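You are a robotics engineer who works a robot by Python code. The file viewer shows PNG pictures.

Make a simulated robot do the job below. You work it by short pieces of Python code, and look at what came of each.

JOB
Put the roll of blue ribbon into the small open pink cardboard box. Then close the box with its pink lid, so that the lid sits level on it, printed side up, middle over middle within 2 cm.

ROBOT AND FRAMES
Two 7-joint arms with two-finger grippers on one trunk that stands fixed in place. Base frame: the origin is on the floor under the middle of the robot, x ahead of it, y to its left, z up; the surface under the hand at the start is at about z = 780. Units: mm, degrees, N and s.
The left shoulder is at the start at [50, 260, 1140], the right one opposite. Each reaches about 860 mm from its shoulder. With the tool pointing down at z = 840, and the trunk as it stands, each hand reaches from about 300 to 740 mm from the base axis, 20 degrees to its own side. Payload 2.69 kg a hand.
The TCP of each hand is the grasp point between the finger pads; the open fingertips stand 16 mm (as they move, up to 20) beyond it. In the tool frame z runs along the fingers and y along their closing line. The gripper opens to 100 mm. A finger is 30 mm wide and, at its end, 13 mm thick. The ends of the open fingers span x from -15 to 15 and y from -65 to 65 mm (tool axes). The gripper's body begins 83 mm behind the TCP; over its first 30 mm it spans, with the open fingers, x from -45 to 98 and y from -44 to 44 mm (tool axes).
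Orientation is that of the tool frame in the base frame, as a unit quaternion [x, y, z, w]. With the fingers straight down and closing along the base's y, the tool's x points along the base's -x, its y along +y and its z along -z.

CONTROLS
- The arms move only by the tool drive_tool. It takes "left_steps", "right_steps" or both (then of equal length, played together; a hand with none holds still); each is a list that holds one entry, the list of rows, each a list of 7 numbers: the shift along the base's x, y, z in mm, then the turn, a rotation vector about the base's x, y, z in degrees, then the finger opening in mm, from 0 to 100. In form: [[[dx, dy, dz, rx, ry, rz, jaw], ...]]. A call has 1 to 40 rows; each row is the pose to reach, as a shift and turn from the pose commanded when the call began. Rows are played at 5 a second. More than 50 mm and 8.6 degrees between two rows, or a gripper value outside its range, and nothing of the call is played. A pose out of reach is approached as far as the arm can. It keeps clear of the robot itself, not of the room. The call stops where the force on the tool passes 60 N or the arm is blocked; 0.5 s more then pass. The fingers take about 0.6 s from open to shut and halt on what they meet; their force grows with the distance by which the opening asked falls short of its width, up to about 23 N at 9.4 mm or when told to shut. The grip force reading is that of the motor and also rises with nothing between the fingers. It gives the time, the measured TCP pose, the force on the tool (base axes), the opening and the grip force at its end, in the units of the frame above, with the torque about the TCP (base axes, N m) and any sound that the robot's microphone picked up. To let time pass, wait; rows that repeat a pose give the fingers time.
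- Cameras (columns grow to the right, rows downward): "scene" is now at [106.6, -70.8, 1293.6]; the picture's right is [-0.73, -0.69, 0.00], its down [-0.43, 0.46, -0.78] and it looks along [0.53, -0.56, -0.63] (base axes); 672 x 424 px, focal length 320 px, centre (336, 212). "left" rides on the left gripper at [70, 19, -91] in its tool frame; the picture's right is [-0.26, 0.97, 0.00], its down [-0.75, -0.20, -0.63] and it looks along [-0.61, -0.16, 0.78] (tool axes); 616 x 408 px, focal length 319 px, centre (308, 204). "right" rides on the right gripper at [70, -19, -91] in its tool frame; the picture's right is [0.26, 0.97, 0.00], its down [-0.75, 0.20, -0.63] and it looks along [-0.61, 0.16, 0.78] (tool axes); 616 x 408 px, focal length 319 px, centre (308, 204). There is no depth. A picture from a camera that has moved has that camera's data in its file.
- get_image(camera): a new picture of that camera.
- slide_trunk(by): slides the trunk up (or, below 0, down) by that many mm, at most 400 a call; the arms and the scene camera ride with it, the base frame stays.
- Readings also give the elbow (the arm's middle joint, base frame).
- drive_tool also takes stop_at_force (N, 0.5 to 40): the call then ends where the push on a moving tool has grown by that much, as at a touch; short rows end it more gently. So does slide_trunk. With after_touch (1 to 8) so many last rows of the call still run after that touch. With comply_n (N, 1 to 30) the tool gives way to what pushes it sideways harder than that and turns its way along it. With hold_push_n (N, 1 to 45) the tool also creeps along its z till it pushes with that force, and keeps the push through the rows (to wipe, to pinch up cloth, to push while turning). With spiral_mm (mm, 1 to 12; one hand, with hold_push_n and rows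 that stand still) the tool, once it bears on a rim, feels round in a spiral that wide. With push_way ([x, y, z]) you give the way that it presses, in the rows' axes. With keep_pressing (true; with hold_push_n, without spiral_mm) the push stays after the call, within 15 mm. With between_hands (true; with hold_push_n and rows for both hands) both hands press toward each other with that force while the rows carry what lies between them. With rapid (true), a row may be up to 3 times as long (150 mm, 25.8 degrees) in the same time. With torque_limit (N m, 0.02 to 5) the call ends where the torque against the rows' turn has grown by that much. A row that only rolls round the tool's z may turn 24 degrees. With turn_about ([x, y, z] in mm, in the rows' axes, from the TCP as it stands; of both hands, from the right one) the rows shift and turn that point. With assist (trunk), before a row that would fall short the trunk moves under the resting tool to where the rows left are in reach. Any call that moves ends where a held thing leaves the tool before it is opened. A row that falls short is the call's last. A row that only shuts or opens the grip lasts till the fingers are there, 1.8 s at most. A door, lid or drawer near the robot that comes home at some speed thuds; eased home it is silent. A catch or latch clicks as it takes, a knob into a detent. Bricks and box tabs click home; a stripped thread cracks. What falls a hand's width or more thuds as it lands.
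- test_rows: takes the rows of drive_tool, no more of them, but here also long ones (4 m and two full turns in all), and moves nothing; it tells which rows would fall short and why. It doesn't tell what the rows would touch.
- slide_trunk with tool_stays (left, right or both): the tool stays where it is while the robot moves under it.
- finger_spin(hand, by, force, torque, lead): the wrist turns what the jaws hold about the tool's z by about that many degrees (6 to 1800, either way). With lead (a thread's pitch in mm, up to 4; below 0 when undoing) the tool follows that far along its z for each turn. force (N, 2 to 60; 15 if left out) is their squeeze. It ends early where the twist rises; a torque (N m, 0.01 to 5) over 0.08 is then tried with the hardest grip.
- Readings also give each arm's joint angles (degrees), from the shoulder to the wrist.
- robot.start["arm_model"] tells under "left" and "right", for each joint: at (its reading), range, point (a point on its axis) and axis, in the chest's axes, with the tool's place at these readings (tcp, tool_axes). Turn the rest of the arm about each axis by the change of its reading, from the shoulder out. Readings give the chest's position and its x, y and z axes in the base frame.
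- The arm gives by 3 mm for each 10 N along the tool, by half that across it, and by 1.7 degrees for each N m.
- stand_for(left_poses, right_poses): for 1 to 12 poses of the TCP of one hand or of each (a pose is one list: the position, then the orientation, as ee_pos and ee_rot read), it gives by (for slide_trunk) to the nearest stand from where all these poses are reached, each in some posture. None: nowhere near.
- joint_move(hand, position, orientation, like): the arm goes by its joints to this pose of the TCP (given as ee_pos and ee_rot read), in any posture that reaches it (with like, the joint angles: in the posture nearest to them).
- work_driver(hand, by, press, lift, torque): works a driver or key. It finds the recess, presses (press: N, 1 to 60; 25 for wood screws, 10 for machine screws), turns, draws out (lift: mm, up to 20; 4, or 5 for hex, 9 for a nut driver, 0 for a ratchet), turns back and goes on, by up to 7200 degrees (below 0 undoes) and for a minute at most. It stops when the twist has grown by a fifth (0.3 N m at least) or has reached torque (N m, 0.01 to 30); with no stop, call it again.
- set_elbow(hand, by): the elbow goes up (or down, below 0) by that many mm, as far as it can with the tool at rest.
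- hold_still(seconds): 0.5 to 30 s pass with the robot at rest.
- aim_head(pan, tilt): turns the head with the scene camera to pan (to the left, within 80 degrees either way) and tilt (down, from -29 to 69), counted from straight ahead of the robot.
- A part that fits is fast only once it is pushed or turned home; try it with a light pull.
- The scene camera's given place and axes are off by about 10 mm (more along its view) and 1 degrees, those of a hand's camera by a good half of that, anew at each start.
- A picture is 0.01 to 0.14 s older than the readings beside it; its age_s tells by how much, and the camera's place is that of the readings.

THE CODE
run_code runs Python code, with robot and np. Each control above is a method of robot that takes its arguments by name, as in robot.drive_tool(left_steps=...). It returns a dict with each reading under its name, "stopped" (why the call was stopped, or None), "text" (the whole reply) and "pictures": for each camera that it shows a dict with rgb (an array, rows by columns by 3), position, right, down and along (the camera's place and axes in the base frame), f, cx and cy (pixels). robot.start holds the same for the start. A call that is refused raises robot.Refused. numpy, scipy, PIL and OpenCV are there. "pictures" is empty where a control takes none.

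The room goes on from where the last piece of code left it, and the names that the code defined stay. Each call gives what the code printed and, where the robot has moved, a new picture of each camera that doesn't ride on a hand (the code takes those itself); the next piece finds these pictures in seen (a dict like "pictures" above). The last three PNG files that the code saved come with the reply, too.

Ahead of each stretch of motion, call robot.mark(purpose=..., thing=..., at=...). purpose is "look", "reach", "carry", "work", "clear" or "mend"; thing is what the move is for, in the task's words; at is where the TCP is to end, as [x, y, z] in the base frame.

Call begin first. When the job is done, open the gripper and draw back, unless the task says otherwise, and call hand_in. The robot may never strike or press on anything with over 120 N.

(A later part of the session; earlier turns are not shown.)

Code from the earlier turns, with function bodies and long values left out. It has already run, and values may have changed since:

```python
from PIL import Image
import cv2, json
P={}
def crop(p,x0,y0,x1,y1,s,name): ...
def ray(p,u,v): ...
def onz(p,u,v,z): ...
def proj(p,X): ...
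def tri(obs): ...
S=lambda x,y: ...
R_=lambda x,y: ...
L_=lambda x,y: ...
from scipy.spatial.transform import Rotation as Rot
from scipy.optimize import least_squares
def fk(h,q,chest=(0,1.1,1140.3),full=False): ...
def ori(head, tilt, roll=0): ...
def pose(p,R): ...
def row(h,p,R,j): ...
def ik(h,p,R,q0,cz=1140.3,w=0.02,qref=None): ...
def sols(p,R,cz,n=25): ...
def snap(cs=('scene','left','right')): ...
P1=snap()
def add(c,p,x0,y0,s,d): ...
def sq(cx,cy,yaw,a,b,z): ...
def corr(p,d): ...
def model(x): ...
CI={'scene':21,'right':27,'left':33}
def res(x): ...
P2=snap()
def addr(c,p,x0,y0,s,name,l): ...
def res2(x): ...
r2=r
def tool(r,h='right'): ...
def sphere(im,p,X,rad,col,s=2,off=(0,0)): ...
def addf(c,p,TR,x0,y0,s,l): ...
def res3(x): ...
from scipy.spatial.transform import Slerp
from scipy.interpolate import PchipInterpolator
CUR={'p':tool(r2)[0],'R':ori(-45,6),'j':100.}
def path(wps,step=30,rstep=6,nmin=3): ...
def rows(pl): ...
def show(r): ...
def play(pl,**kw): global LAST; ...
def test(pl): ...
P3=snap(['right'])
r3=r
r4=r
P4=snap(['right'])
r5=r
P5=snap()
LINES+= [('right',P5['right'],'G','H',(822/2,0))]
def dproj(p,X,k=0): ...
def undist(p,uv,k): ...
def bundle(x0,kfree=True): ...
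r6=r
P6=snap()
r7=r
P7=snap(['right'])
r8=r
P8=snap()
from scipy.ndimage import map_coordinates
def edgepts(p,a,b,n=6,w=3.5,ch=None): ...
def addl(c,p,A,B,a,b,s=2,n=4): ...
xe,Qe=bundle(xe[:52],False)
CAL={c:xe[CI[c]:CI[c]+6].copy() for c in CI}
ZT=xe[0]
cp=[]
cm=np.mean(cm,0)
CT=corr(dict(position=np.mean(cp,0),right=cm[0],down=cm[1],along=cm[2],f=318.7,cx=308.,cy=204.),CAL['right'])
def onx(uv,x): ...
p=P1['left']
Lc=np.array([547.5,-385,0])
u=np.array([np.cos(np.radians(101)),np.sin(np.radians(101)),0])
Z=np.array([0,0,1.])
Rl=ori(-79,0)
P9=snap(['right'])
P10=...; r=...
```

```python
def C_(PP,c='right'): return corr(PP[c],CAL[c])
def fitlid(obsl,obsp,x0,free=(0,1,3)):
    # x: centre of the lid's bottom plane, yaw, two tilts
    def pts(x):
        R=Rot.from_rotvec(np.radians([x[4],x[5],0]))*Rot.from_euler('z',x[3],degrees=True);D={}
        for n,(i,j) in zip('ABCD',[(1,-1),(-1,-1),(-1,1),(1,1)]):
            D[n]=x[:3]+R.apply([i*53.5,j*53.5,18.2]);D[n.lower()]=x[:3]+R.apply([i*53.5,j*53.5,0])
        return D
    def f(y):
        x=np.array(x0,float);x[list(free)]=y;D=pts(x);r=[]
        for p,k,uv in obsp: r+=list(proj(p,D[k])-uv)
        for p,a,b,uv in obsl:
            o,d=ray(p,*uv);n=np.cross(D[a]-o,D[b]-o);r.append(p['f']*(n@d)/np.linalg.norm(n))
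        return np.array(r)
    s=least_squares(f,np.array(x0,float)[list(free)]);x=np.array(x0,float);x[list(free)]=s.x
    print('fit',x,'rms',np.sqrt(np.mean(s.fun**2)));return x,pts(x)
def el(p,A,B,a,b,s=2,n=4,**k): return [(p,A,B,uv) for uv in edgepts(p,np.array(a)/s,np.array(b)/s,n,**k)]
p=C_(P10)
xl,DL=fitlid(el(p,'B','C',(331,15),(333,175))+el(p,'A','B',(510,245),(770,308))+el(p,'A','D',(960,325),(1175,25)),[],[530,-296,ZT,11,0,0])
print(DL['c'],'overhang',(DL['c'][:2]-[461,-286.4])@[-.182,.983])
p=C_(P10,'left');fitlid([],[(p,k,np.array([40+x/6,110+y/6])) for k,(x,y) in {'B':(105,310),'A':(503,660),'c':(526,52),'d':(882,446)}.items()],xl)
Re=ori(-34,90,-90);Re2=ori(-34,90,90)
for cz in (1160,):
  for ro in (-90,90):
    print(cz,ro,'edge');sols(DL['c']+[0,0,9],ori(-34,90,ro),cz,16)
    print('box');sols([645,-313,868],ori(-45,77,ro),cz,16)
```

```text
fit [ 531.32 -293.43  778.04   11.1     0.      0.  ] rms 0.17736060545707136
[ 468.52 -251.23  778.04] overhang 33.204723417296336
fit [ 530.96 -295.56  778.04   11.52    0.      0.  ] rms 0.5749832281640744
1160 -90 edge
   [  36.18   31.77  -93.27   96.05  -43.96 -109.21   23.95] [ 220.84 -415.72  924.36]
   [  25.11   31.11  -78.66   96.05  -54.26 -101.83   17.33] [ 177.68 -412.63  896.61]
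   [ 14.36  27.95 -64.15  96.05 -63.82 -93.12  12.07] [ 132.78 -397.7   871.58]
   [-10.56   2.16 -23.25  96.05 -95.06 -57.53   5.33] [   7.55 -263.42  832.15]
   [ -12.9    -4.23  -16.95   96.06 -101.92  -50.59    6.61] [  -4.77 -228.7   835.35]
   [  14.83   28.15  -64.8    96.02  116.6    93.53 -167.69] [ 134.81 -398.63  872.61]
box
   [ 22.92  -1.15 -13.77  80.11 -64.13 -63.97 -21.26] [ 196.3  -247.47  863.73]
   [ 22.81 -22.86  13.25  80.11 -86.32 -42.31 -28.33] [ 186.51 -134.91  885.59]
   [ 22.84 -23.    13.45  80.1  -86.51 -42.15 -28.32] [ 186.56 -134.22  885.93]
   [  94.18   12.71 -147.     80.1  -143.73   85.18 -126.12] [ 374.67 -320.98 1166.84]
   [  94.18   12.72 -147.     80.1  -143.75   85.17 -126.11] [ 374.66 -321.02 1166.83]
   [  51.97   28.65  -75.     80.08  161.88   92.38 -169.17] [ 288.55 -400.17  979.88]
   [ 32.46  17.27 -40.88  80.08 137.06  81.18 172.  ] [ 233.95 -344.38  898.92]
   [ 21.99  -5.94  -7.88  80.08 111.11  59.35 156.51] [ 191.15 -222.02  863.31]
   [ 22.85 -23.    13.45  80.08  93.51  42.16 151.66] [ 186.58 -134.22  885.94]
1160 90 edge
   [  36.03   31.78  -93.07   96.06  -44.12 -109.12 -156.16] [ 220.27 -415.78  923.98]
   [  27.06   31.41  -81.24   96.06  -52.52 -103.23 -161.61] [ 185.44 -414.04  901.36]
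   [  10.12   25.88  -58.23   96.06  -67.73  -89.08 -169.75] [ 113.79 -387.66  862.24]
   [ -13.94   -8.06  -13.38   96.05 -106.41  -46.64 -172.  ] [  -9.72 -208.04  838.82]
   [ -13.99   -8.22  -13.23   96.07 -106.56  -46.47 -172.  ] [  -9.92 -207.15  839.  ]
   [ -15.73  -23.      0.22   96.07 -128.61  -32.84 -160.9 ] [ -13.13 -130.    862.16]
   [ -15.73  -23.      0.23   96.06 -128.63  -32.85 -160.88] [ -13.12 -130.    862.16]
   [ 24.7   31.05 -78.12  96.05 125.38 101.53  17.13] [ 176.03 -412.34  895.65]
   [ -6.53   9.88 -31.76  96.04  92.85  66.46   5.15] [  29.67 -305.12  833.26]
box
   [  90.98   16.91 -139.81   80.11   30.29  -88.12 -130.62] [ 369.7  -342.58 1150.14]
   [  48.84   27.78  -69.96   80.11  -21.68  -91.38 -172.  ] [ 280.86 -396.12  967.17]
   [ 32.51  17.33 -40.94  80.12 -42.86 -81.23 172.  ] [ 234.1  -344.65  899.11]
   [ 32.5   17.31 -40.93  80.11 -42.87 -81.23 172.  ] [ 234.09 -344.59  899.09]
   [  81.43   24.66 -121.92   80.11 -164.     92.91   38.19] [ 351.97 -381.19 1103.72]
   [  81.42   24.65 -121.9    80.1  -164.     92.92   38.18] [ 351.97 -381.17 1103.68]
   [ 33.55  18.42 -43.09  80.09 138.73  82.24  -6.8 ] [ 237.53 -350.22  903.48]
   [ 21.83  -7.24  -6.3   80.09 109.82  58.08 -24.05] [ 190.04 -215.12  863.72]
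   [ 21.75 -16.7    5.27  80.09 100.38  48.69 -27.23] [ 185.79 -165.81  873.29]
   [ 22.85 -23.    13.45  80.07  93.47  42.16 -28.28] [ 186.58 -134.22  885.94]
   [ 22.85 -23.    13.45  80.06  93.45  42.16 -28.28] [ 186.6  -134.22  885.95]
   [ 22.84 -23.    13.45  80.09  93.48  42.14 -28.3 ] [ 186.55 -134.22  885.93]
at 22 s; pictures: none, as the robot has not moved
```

```python
robot.mark(purpose='clear',thing='pink lid',at=list(CUR['p']-8*u+130*Z))
r=play([(CUR['p']-5*u+2*Z,Rl,56),(CUR['p']-8*u+12*Z,Rl,56)])
r=robot.slide_trunk(by=120);show(r);r11=r
CUR['p']=tool(r)[0]
hd=np.array([np.cos(np.radians(-33.9)),np.sin(np.radians(-33.9)),0]);Re=ori(-33.9,90,-90)
cc=DL['c'].copy();cc[2]=788.3
qa=np.array(r['right_joint angles']);cz=r['chest position'][2]
qb,e=ik('right',cc-55*hd+15*Z,Re,[30,31,-85,96,-50,-105,20],cz);print(qb,e)
sl=Slerp([0,1],Rot.concatenate([Rl,Re]));print(np.degrees((Re*Rl.inv()).magnitude()))
for s in np.linspace(0,1,7):
    T,Rt,pp=fk('right',qa+(qb-qa)*s,(0,1.1,cz),True);print(T,Rt[:,2],Rt[:,0],pp[3],'|',sl(s).as_matrix()[:,2],sl(s).as_matrix()[:,0])
```

```text
stopped None t 22.6
  ee_pos [545.4, -371.0, 815.2];  ee_rot [0.636, 0.772, -0.001, 0.0];  wrist_force [-0.1, 0.2, 0.3];  torque [0.0, 0.02, 0.0];  finger_gap 56.9;  finger_force 0.1;  joint angles [87.6, 54.1, -89.4, 84.5, 88.7, -88.6, 109.3];  elbow [263.3, -515.8, 1027.4]; chest [0.5, -0.5, 1037.7]
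["right joints allow a turn about the tool's z of: [60.0, -280.0]"]
stopped None t 24.6
  ee_pos [544.2, -372.0, 933.9];  ee_rot [0.636, 0.772, -0.001, 0.0];  wrist_force [-0.1, -0.5, -0.5];  torque [0.01, -0.01, -0.02];  finger_gap 56.9;  finger_force 0.0;  joint angles [87.9, 54.1, -90.2, 84.6, 88.9, -88.2, 109.4];  elbow [259.6, -517.4, 1151.7]; chest [0.3, -1.1, 1158.2]
[]
[  27.74   29.91  -87.56  102.94  -54.14 -112.96   15.03] 0.0015304003529580327
148.6681516356098
[ 544.59 -369.84  933.77] [-0. -0. -1.] [-0.19  0.98 -0.  ] [ 259.54 -514.51 1150.38] | [ 0.  0. -1.] [-0.19  0.98  0.  ]
[ 538.76 -392.81  864.48] [ 0.03 -0.36 -0.93] [-0.58  0.76 -0.31] [ 272.08 -499.14 1110.5 ] | [-0.02 -0.31 -0.95] [-0.47  0.84 -0.27]
[ 535.66 -395.89  819.48] [ 0.17 -0.61 -0.78] [-0.83  0.33 -0.44] [ 275.56 -482.58 1066.55] | [ 0.06 -0.58 -0.81] [-0.7   0.55 -0.45]
[ 529.72 -373.72  792.36] [ 0.37 -0.72 -0.58] [-0.9  -0.13 -0.41] [ 269.04 -464.91 1020.76] | [ 0.22 -0.77 -0.61] [-0.84  0.17 -0.51]
[ 512.35 -329.74  780.27] [ 0.58 -0.72 -0.39] [-0.81 -0.51 -0.29] [ 252.12 -446.22  975.54] | [ 0.42 -0.83 -0.38] [-0.86 -0.24 -0.45]
[ 477.15 -274.28  783.65] [ 0.74 -0.64 -0.19] [-0.67 -0.73 -0.13] [ 225.01 -426.61  933.36] | [ 0.64 -0.75 -0.16] [-0.76 -0.59 -0.27]
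[ 422.87 -220.55  803.3 ] [ 0.83 -0.56 -0.  ] [-0.56 -0.83 -0.  ] [ 188.48 -406.17  896.59] | [ 0.83 -0.56  0.  ] [-0.56 -0.83  0.  ]
at 25 s; pictures: scene
```

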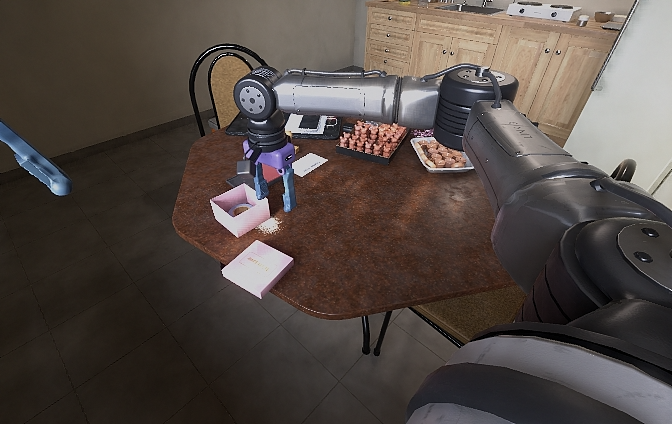

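```python
from matplotlib.path import Path as MP
```

```text
Traceback (most recent call last):
  File "code26", line 1, in <module>
    from matplotlib.path import Path as MP
ModuleNotFoundError: No module named 'matplotlib'
at 25 s; pictures: none, as the robot has not moved
```

```python
TP=np.array([(127,-640),(279,-406),(322,-345),(364,-310),(411,-295),(774,-233),(812,-238),(1186,-470),(1186,-1200),(160,-1200)],np.float32)
def dtable(p):
    d=-cv2.pointPolygonTest(TP,(float(p[0]),float(p[1])),True);dz=max(p[2]-780,755-p[2])
    return np.hypot(max(d,0),max(dz,0)) if max(d,dz)>0 else max(d,dz)
def dbox(p,c,yaw,hw,z0,z1):
    q=Rot.from_euler('z',-yaw,degrees=True).apply(p-np.r_[c[:2],0]);e=np.array([abs(q[0])-hw,abs(q[1])-hw,max(q[2]-z1,z0-q[2])]);return np.linalg.norm(np.maximum(e,0))+min(e.max(),0)
def handpts(j): return np.array([(x,y,20) for x in(-15,15) for y in(-j/2-15,-j/2,j/2,j/2+15)]+[(x,y,z) for x in(-45,98) for y in(-48,48) for z in(-83,-130)])
def sim(pl,q,cz):
    for p,R,j in pl:
        q,e=ik('right',p,R,q,cz);pp=fk('right',q,(0,1.1,cz),True)[2]
        H=p+R.apply(handpts(j));arm=[pp[3]+(pp[5]-pp[3])*s for s in np.linspace(0,1,6)]
        print(p.round(),q.round(),round(e,1),'hand-table %.0f lid %.0f arm axis %.0f'%(min(map(dtable,H)),min(dbox(h,xl,11,53.5,779,798) for h in H),min(map(dtable,arm))))
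pl=path([(np.array([492,-305,925.]),sl(.5),52),(cc-45*hd+65*Z,sl(.92),48),(cc-38*hd,Re,46)],step=25,rstep=7.5)
sim(pl,qa,cz);test(pl)
print(robot.test_rows(right_steps=[rows(pl+[(cc-4*hd,Re,46),(cc-4*hd+100*Z,Re,10),(np.array([650,-318,900.]),ori(-45,80,-90),10),(np.array([645,-313,830.]),ori(-45,76,-90),10)])])['text'])
```

```text
[ 542. -370.  934.] [ 88.  54. -91.  85.  87. -89. 109.] 0.0 hand-table 133 lid 115 arm axis 359
[ 539. -365.  934.] [ 89.  52. -93.  87.  85. -92. 108.] 0.0 hand-table 130 lid 112 arm axis 357
[ 534. -359.  933.] [ 90.  50. -95.  89.  82. -94. 106.] 0.0 hand-table 127 lid 109 arm axis 354
[ 530. -353.  933.] [ 91.  48. -97.  91.  78. -97. 105.] 0.0 hand-table 123 lid 105 arm axis 348
[ 525. -347.  932.] [ 92.  46. -99.  93.  75. -99. 104.] 0.0 hand-table 120 lid 102 arm axis 341
[ 519. -340.  931.] [  93.   44. -101.   95.   72. -102.  102.] 0.0 hand-table 116 lid 98 arm axis 333
[ 514. -333.  930.] [  93.   42. -104.   97.   69. -104.  101.] 0.0 hand-table 113 lid 95 arm axis 326
[ 508. -326.  929.] [  93.   40. -106.   99.   66. -106.  100.] 0.0 hand-table 109 lid 91 arm axis 319
[ 503. -319.  928.] [  94.   37. -109.  102.   64. -109.   99.] 0.0 hand-table 106 lid 88 arm axis 313
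[ 497. -311.  926.] [  94.   35. -112.  104.   61. -111.   97.] 0.0 hand-table 103 lid 85 arm axis 307
[ 491. -303.  925.] [  94.   32. -115.  106.   58. -113.   96.] 0.0 hand-table 100 lid 82 arm axis 302
[ 483. -294.  922.] [  94.   29. -118.  107.   56. -115.   95.] 0.0 hand-table 96 lid 78 arm axis 296
[ 474. -282.  917.] [  96.   25. -125.  109.   57. -115.   96.] 0.0 hand-table 90 lid 72 arm axis 292
[ 465. -270.  910.] [  98.   19. -130.  111.   57. -115.   98.] 0.0 hand-table 85 lid 65 arm axis 287
[ 455. -257.  902.] [  98.   13. -136.  111.   58. -115.   99.] 0.0 hand-table 80 lid 58 arm axis 283
[ 446. -246.  892.] [  98.    7. -141.  112.   58. -115.  100.] 0.0 hand-table 75 lid 51 arm axis 279
[ 439. -236.  881.] [  97.    1. -145.  112.   58. -115.  100.] 0.0 hand-table 70 lid 45 arm axis 274
[ 434. -229.  869.] [  95.   -1. -147.  112.   56. -115.   96.] 9.2 hand-table 64 lid 41 arm axis 272
[ 431. -226.  856.] [  93.   -0. -147.  112.   51. -115.   90.] 22.3 hand-table 57 lid 36 arm axis 264
[ 432. -226.  839.] [  90.    2. -147.  110.   44. -115.   85.] 30.6 hand-table 47 lid 30 arm axis 248
[ 434. -227.  813.] [  84.    5. -147.  107.   34. -115.   78.] 35.5 hand-table 40 lid 27 arm axis 220
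[ 436. -229.  795.] [  80.    7. -147.  104.   26. -115.   73.] 36.0 hand-table 36 lid 25 arm axis 199
[ 437. -230.  788.] [  78.    8. -147.  103.   23. -115.   71.] 35.5 hand-table 35 lid 27 arm axis 191
right hand would fall short: row 18, 19, 20, 21, 22, 23 (row 18: joint 3, 6 at its end (1 is at the shoulder); short by 8.0 mm and 4.0 degrees; another posture of the arm reaches the last pose; with assist the robot looks for a place from which the rows are in reach)
right hand would fall short: row 18, 19, 20, 21, 22, 23, 24, 25, 26 (row 18: joint 3, 6 at its end (1 is at the shoulder); short by 8.0 mm and 4.0 degrees; another posture of the arm reaches the last pose; with assist the robot looks for a place from which the rows are in reach)
at 25 s; pictures: scene
```

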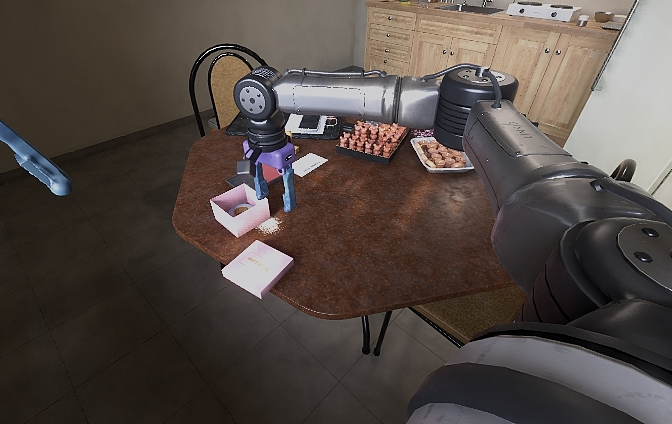

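```python
def swing(hmid,n=30):
    v=np.ones(n);v[0]=.45;v[1]=.8;v[-2]=.6;v[-1]=.25;uu=np.cumsum(v)/v.sum()
    pos=PchipInterpolator([0,.45,.8,1],[CUR['p'],[500,-300,885],cc-44*hd+42*Z,cc-38*hd])
    head=PchipInterpolator([0,.55,1],[hmid,hmid,-33.9]);tilt=PchipInterpolator([0,.5,.85,1],[0,58,86,90])
    # roll minus heading runs evenly from 79 to -56
    return [(pos(a),ori(float(head(a)),float(tilt(a)),79+(-56.1-79)*a+float(head(a))),56-10*a) for a in np.minimum(uu,1)]
for hm in (0,10,20):
    pl=swing(hm);print(hm,max(np.degrees((b[1]*a[1].inv()).magnitude()) for a,b in zip(pl,pl[1:])))
    print(robot.test_rows(right_steps=[rows(pl+[(cc-4*hd,Re,46),(cc-4*hd+100*Z,Re,10),(np.array([650,-318,900.]),ori(-45,80,-90),10),(np.array([645,-313,830.]),ori(-45,76,-90),10)])])['text'])
sim(swing(10),qa,cz)
```

```text
0 9.510182334095502
every row is in reach
10 11.022255104188337
every row is in reach
20 12.558222684559027
every row is in reach
[ 543. -370.  933.] [ 88.  56. -90.  87.  88. -86. 108.] 0.0 hand-table 131 lid 113 arm axis 357
[ 542. -366.  930.] [ 87.  58. -90.  91.  86. -82. 106.] 0.0 hand-table 126 lid 108 arm axis 354
[ 540. -361.  927.] [ 86.  60. -90.  96.  83. -77. 104.] 0.0 hand-table 119 lid 101 arm axis 348
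[ 537. -356.  923.] [ 85.  63. -90. 100.  80. -73. 102.] 0.0 hand-table 112 lid 95 arm axis 341
[ 534. -350.  920.] [ 84.  65. -90. 104.  76. -68. 100.] 0.0 hand-table 106 lid 88 arm axis 333
[ 531. -345.  916.] [ 83.  67. -91. 108.  71. -64.  99.] 0.0 hand-table 100 lid 82 arm axis 323
[ 527. -339.  912.] [ 81.  69. -91. 112.  66. -59.  98.] 0.0 hand-table 94 lid 76 arm axis 313
[ 524. -333.  908.] [ 80.  70. -92. 115.  60. -55.  98.] 0.0 hand-table 89 lid 71 arm axis 301
[ 520. -328.  904.] [ 78.  71. -93. 118.  53. -52.  98.] 0.0 hand-table 84 lid 66 arm axis 289
[ 515. -321.  900.] [ 76.  72. -94. 120.  45. -49.  99.] 0.0 hand-table 79 lid 61 arm axis 276
[ 511. -315.  896.] [ 74.  73. -94. 122.  36. -47. 101.] 0.0 hand-table 75 lid 57 arm axis 262
[ 506. -309.  891.] [ 71.  73. -95. 124.  27. -45. 103.] 0.0 hand-table 71 lid 53 arm axis 248
[ 502. -303.  887.] [ 69.  73. -95. 125.  17. -45. 105.] 0.0 hand-table 68 lid 50 arm axis 234
[ 497. -296.  882.] [ 66.  73. -96. 126.   7. -45. 107.] 0.0 hand-table 60 lid 47 arm axis 219
[ 490. -287.  877.] [ 63.  72. -96. 127.  -3. -46. 109.] 0.0 hand-table 48 lid 45 arm axis 205
[ 482. -278.  872.] [ 60.  71. -97. 128. -12. -49. 110.] 0.0 hand-table 36 lid 43 arm axis 192
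[ 472. -268.  867.] [ 57.  70. -99. 129. -21. -52. 110.] 0.0 hand-table 26 lid 41 arm axis 181
[ 463. -258.  862.] [  54.   68. -100.  129.  -29.  -57.  109.] 0.0 hand-table 17 lid 39 arm axis 173
[ 454. -249.  856.] [  52.   65. -102.  128.  -35.  -64.  105.] 0.0 hand-table 11 lid 38 arm axis 168
[ 446. -241.  850.] [  50.   61. -104.  127.  -40.  -71.  100.] 0.0 hand-table 10 lid 37 arm axis 168
[ 439. -234.  844.] [  48.   57. -105.  126.  -44.  -78.   94.] 0.0 hand-table 13 lid 37 arm axis 169
[ 434. -229.  838.] [  46.   53. -106.  124.  -46.  -85.   87.] 0.0 hand-table 16 lid 38 arm axis 165
[ 432. -227.  832.] [  46.   49. -107.  121.  -47.  -91.   79.] 0.0 hand-table 19 lid 38 arm axis 162
[ 432. -227.  825.] [  45.   45. -108.  118.  -47.  -97.   70.] 0.0 hand-table 25 lid 34 arm axis 155
[ 432. -227.  818.] [  45.   42. -108.  115.  -46. -103.   62.] 0.0 hand-table 35 lid 29 arm axis 150
[ 433. -227.  811.] [  44.   38. -108.  111.  -44. -108.   53.] 0.0 hand-table 47 lid 25 arm axis 145
[ 433. -228.  803.] [  44.   34. -108.  107.  -42. -113.   45.] 0.0 hand-table 46 lid 22 arm axis 139
[ 435. -229.  795.] [  40.   32. -103.  103.  -43. -115.   33.] 0.0 hand-table 40 lid 24 arm axis 133
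[ 436. -230.  790.] [  37.   31.  -98.  100.  -45. -115.   26.] 0.0 hand-table 36 lid 26 arm axis 131
[ 437. -230.  788.] [  35.   30.  -96.   99.  -46. -115.   23.] 0.0 hand-table 35 lid 27 arm axis 131
at 25 s; pictures: scene
```

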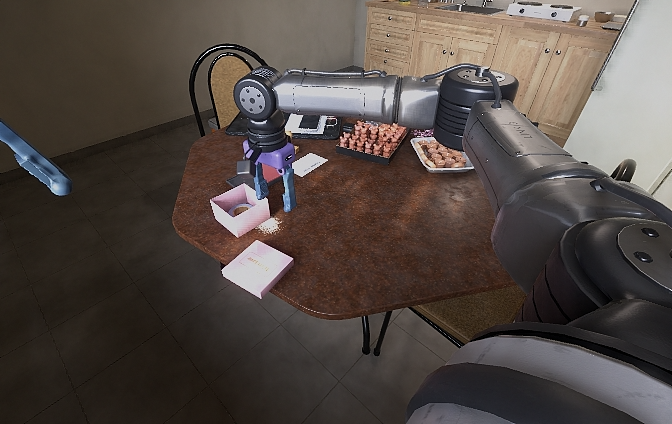

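```python
def resample(fn,step=25,rstep=7.5):
    a=np.linspace(0,1,201);W=[fn(x) for x in a]
    t=np.r_[0,np.cumsum([max(np.linalg.norm(q[0]-p[0])/step,np.degrees((q[1]*p[1].inv()).magnitude())/rstep,1e-6) for p,q in zip(W,W[1:])])]
    n=int(np.ceil(t[-1]))+2;v=np.ones(n);v[0]=.45;v[1]=.8;v[-2]=.6;v[-1]=.25
    return [fn(float(x)) for x in np.interp(np.cumsum(v)/v.sum()*t[-1],t,a)]
def swing(hmid):
    pos=PchipInterpolator([0,.45,.75,1],[CUR['p'],[485,-285,915],cc-46*hd+85*Z,cc-38*hd])
    head=PchipInterpolator([0,.55,1],[hmid,hmid,-33.9]);tilt=PchipInterpolator([0,.5,.85,1],[0,55,85,90])
    return resample(lambda a:(pos(a),ori(float(head(a)),float(tilt(a)),79+(-56.1-79)*a+float(head(a))),56-10*a))
for hm in (-10,-5,0):
    pl=swing(hm);print(hm,len(pl),robot.test_rows(right_steps=[rows(pl+[(cc-4*hd,Re,46),(cc-4*hd+100*Z,Re,10),(np.array([650,-318,900.]),ori(-45,80,-90),10),(np.array([645,-313,830.]),ori(-45,76,-90),10)])])['text'])
sim(swing(-5),qa,cz)
```

```text
-10 27 every row is in reach
-5 28 every row is in reach
0 29 every row is in reach
[ 542. -369.  934.] [ 88.  56. -90.  88.  87. -86. 109.] 0.0 hand-table 132 lid 114 arm axis 359
[ 539. -362.  934.] [ 88.  58. -90.  93.  85. -83. 107.] 0.0 hand-table 129 lid 111 arm axis 357
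[ 534. -355.  933.] [ 87.  60. -90.  98.  80. -79. 106.] 0.0 hand-table 125 lid 107 arm axis 354
[ 529. -347.  932.] [ 87.  62. -91. 104.  76. -76. 105.] 0.0 hand-table 121 lid 103 arm axis 349
[ 524. -339.  930.] [ 86.  64. -92. 109.  70. -73. 104.] 0.0 hand-table 117 lid 99 arm axis 342
[ 519. -331.  929.] [ 85.  65. -93. 114.  64. -70. 104.] 0.0 hand-table 113 lid 95 arm axis 334
[ 513. -322.  927.] [ 85.  66. -94. 118.  57. -68. 103.] 0.0 hand-table 110 lid 92 arm axis 324
[ 507. -314.  924.] [ 83.  67. -95. 122.  49. -67. 103.] 0.0 hand-table 108 lid 90 arm axis 313
[ 501. -306.  922.] [ 82.  67. -96. 126.  41. -67. 103.] 0.0 hand-table 106 lid 88 arm axis 301
[ 495. -297.  919.] [ 81.  67. -98. 129.  32. -67. 103.] 0.0 hand-table 105 lid 87 arm axis 288
[ 488. -289.  916.] [  79.   67. -100.  131.   23.  -68.  103.] 0.0 hand-table 104 lid 86 arm axis 276
[ 481. -280.  913.] [  77.   66. -102.  133.   14.  -71.  102.] 0.0 hand-table 102 lid 86 arm axis 265
[ 471. -269.  909.] [  75.   64. -105.  135.    5.  -74.  101.] 0.0 hand-table 92 lid 85 arm axis 255
[ 461. -257.  904.] [  73.   61. -108.  136.   -4.  -79.  100.] 0.0 hand-table 84 lid 84 arm axis 246
[ 450. -246.  898.] [  70.   58. -111.  136.  -12.  -84.   97.] 0.0 hand-table 77 lid 80 arm axis 239
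[ 442. -237.  892.] [  68.   54. -114.  136.  -19.  -91.   94.] 0.0 hand-table 73 lid 76 arm axis 230
[ 435. -231.  886.] [  67.   50. -117.  134.  -23.  -97.   90.] 0.0 hand-table 70 lid 72 arm axis 221
[ 431. -227.  879.] [  66.   46. -119.  131.  -26. -103.   86.] 0.0 hand-table 69 lid 67 arm axis 213
[ 430. -226.  872.] [  65.   43. -121.  129.  -28. -107.   81.] 0.0 hand-table 68 lid 60 arm axis 203
[ 430. -226.  865.] [  64.   40. -123.  126.  -29. -111.   76.] 0.0 hand-table 68 lid 51 arm axis 193
[ 430. -226.  856.] [  63.   37. -124.  122.  -28. -115.   71.] 0.0 hand-table 69 lid 42 arm axis 184
[ 431. -226.  846.] [  56.   37. -117.  119.  -33. -115.   61.] 0.0 hand-table 67 lid 34 arm axis 171
[ 431. -226.  835.] [  50.   36. -111.  115.  -37. -115.   51.] 0.0 hand-table 58 lid 27 arm axis 160
[ 432. -227.  823.] [  45.   35. -106.  111.  -40. -115.   43.] 0.0 hand-table 50 lid 24 arm axis 149
[ 433. -228.  812.] [  41.   33. -102.  107.  -43. -115.   35.] 0.0 hand-table 43 lid 23 arm axis 141
[ 435. -229.  799.] [  38.   32.  -99.  103.  -45. -115.   28.] 0.0 hand-table 39 lid 24 arm axis 135
[ 436. -230.  792.] [  36.   30.  -97.  100.  -45. -115.   24.] 0.0 hand-table 36 lid 26 arm axis 132
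[ 437. -230.  788.] [  35.   30.  -96.   99.  -46. -115.   23.] 0.0 hand-table 35 lid 27 arm axis 131
at 25 s; pictures: scene
```

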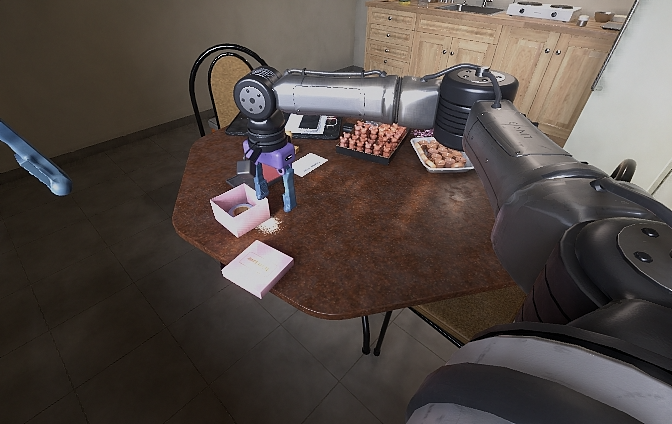

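```python
robot.mark(purpose='reach',thing='pink lid',at=list(cc-2*hd))
r=play(swing(-5));r12=r
P12=snap()
Image.fromarray(P12['right']['rgb']).resize((1232,816),Image.BICUBIC).save('right.png')
Image.fromarray(P12['left']['rgb']).resize((1232,816),Image.BICUBIC).save('left.png')
```

```text
stopped None t 30.7
  ee_pos [438.5, -228.3, 789.8];  ee_rot [-0.335, 0.624, -0.623, 0.333];  wrist_force [0.6, 0.5, 0.0];  torque [0.0, -0.01, 0.01];  finger_gap 47.9;  finger_force 0.0;  joint angles [35.9, 29.5, -96.8, 98.8, -45.0, -114.9, 22.9];  elbow [222.9, -403.8, 917.8]; chest [0.7, -0.4, 1158.9]
["right joints allow a turn about the tool's z of: [160.0, -190.0]"]
at 31 s; pictures: scene, right.png, left.png
```

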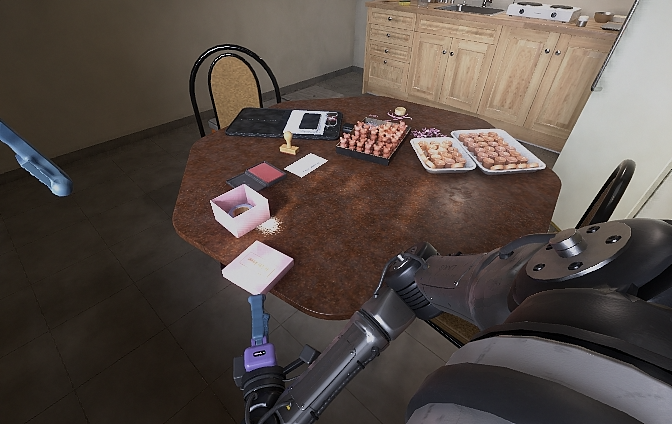

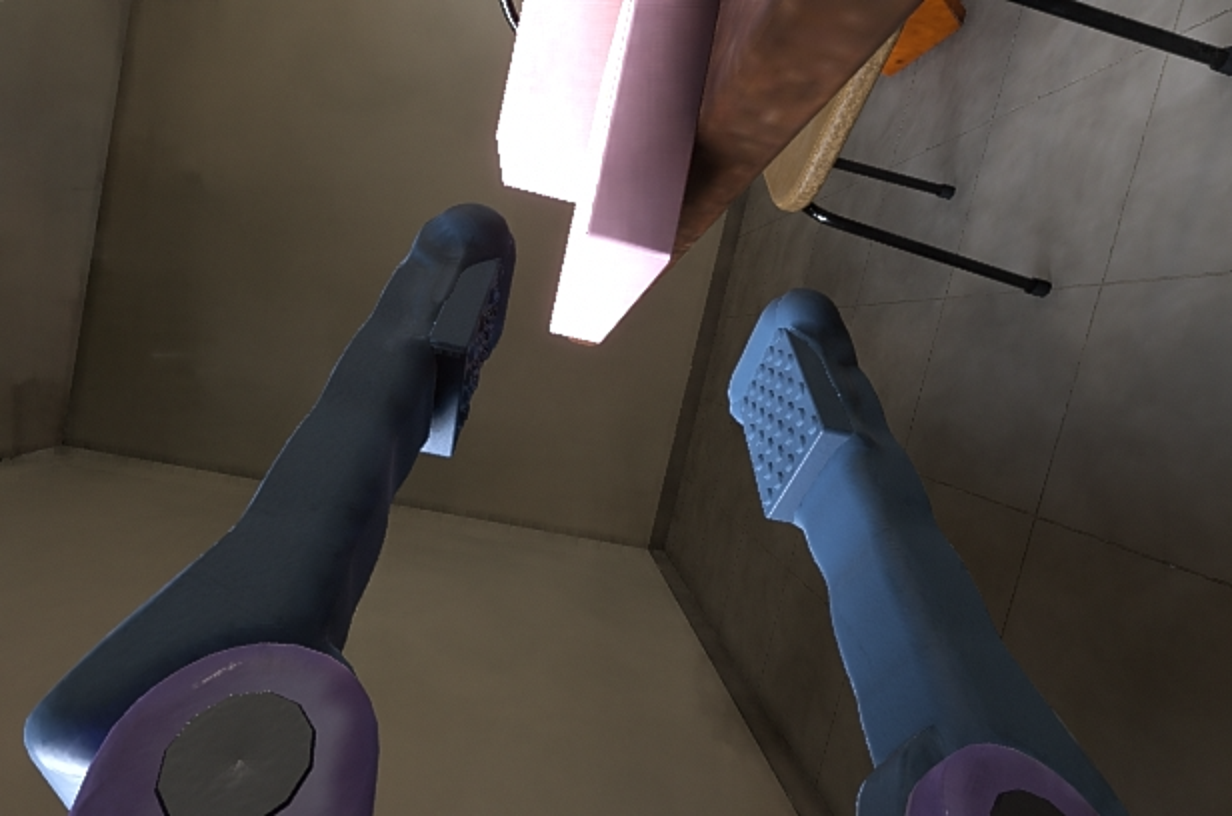

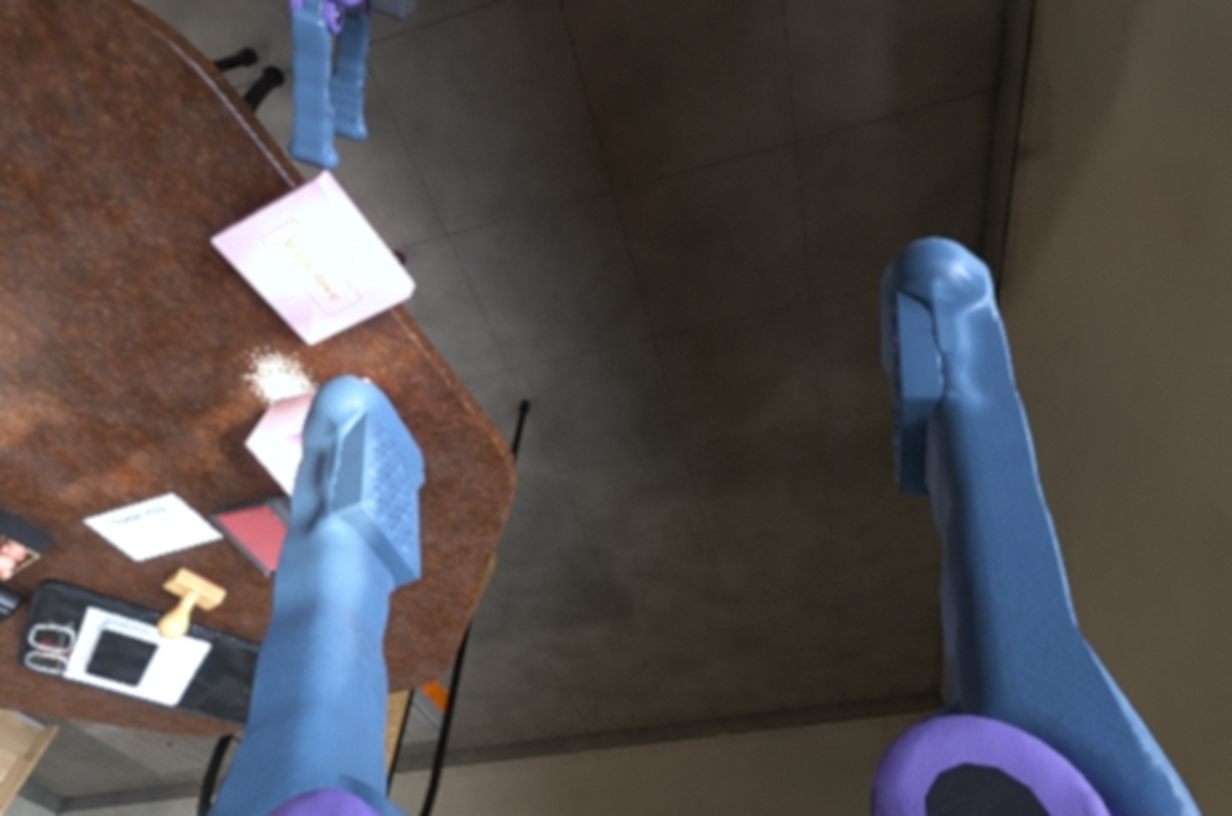

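```python
p=C_(P12)
for k in 'CcDd': print(k,proj(p,DL[k])*2)
Dm=model(xe)
for k in 'GH': print(k,proj(p,Dm[k])*2)
ol=el(p,'C','c',(600,236),(660,253),n=3)+el(p,'b','c',(675,235),(716,15))+el(p,'D','d',(560,335),(592,343),n=2)+el(p,'c','d',(610,332),(660,270),n=3)+el(p,'B','C',(594,210),(632,15))
pl_=C_(P12,'left')
op=[(pl_,k,np.array(uv)/2) for k,uv in {'B':(208,241),'A':(310,347)}.items()]
x2,D2=fitlid(ol,[],xl,free=(0,1,2,3))
p10=C_(P10)
x3,D3=fitlid(ol+el(p10,'B','C',(331,15),(333,175))+el(p10,'A','B',(510,245),(770,308))+el(p10,'A','D',(960,325),(1175,25)),[],xl,free=(0,1,2,3))
def totool(p,X):
    M=np.array([p['right'],p['down'],p['along']]);return CT['position']+np.array([CT['right'],CT['down'],CT['along']]).T@(M@(X-p['position']))
for D in (DL,D2,D3): print(totool(p,D['C']),totool(p,D['c']))
crop(P12['scene'],205,230,325,360,8,'c.png');crop(P12['left'],90,10,220,180,6,'l.png')
```

```text
C [595.05 260.92]
c [674.5  280.86]
D [554.33 345.73]
d [600.45 356.19]
G [499.9  142.88]
H [506.3  190.39]
fit [ 522.96 -297.54  781.28   10.88    0.      0.  ] rms 0.4582569233638319
fit [ 529.79 -294.19  779.82   13.7     0.      0.  ] rms 3.1760153605227144
[ 2.08 -8.1  37.47] [ 2.05 10.1  37.49]
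[  9.86 -11.32  32.79] [ 9.83  6.88 32.81]
[ 6.99 -9.87 36.69] [ 6.97  8.33 36.71]
at 31 s; pictures: c.png, l.png
```

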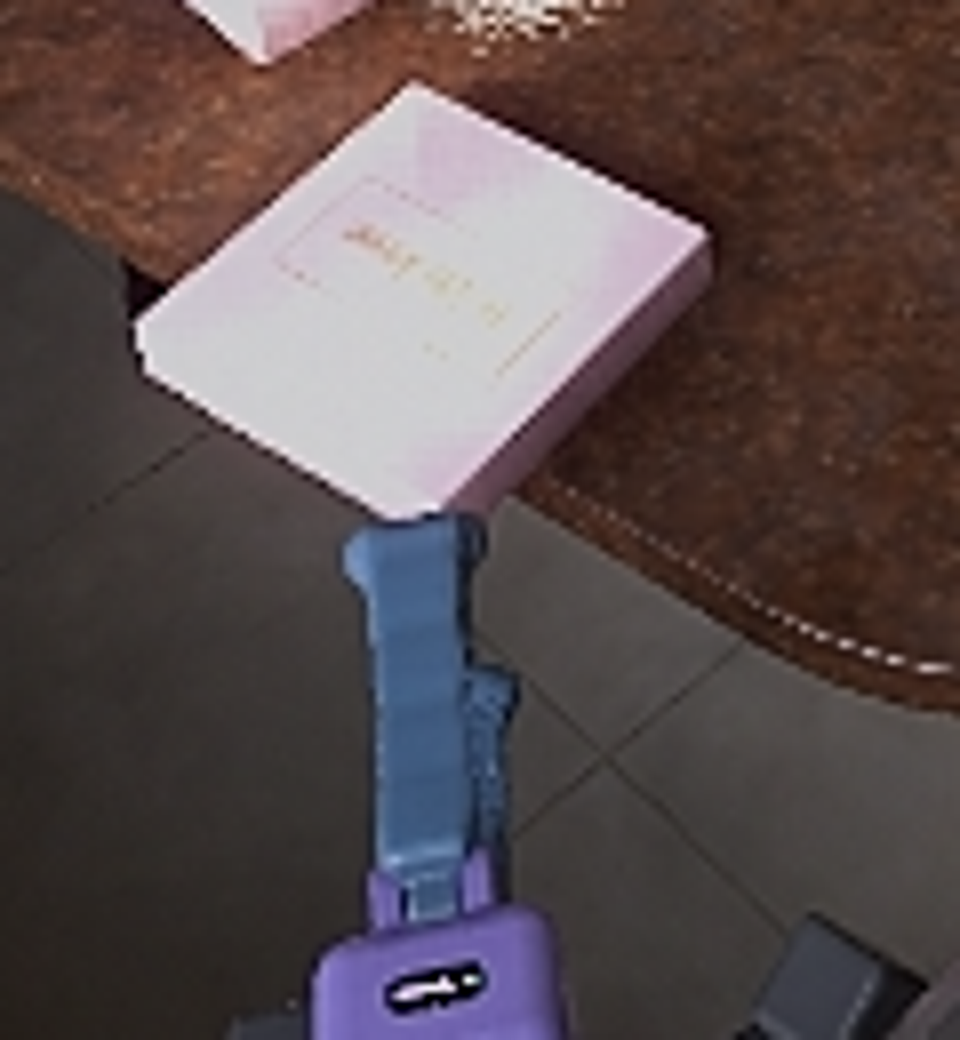

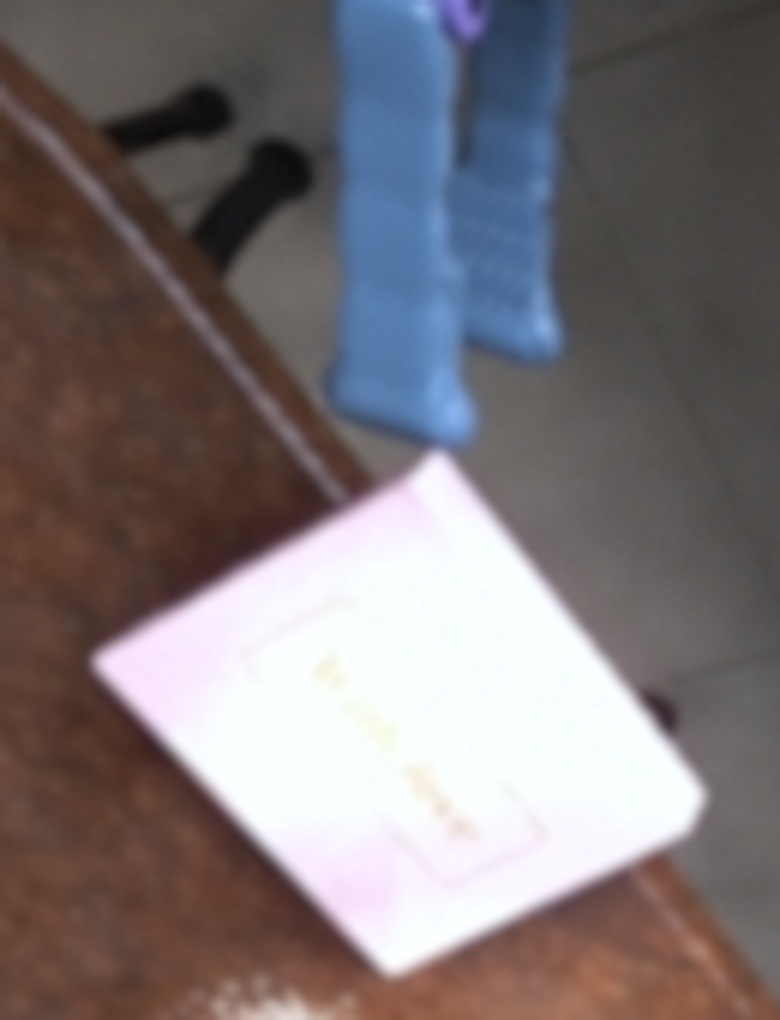

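```python
ps=C_(P12,'scene');pl_=C_(P12,'left')
os_=[(ps,k,np.array([205+x/8,230+y/8])) for k,(x,y) in {'A':(412,78),'B':(714,234),'b':(716,281),'D':(131,325),'d':(143,372)}.items()]
ol_=[(pl_,k,np.array([90+x/6,10+y/6])) for k,(x,y) in {'A':(390,981),'B':(86,661),'c':(442,448),'d':(710,797),'D':(693,832)}.items()]
fitlid([],os_,xl);fitlid([],ol_,xl);x4,D4=fitlid([],os_+ol_,xl,free=(0,1,2,3))
T,R=tool(r12);print(R.inv().apply(P12['right']['position']-T),R.inv().apply(P12['right']['along']))
for nm,q,box,s in [('c.png',ps,(205,230,325,360),8),('l.png',pl_,(90,10,220,180),6)]:
    im=np.array(Image.fromarray(q['rgb']).crop(box).resize(((box[2]-box[0])*s,(box[3]-box[1])*s),Image.BICUBIC))
    for x in (8.5,-8.5):
        for y in (31,-31): sphere(im,q,T+R.apply([x,y,13.5]),7,(255,0,0),s,np.array(box[:2]))
    Image.fromarray(im).save(nm)
crop(P12['right'],230,60,370,190,8,'r.png')
```

```text
fit [ 530.35 -293.57  778.04   11.01    0.      0.  ] rms 0.3234135475399291
fit [ 531.89 -294.8   778.04   11.12    0.      0.  ] rms 0.649788329566216
fit [ 530.86 -293.62  779.44   11.03    0.      0.  ] rms 0.5664692821172971
[ 70.08 -18.04 -91.57] [-0.61  0.16  0.78]
at 31 s; pictures: c.png, l.png, r.png
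```

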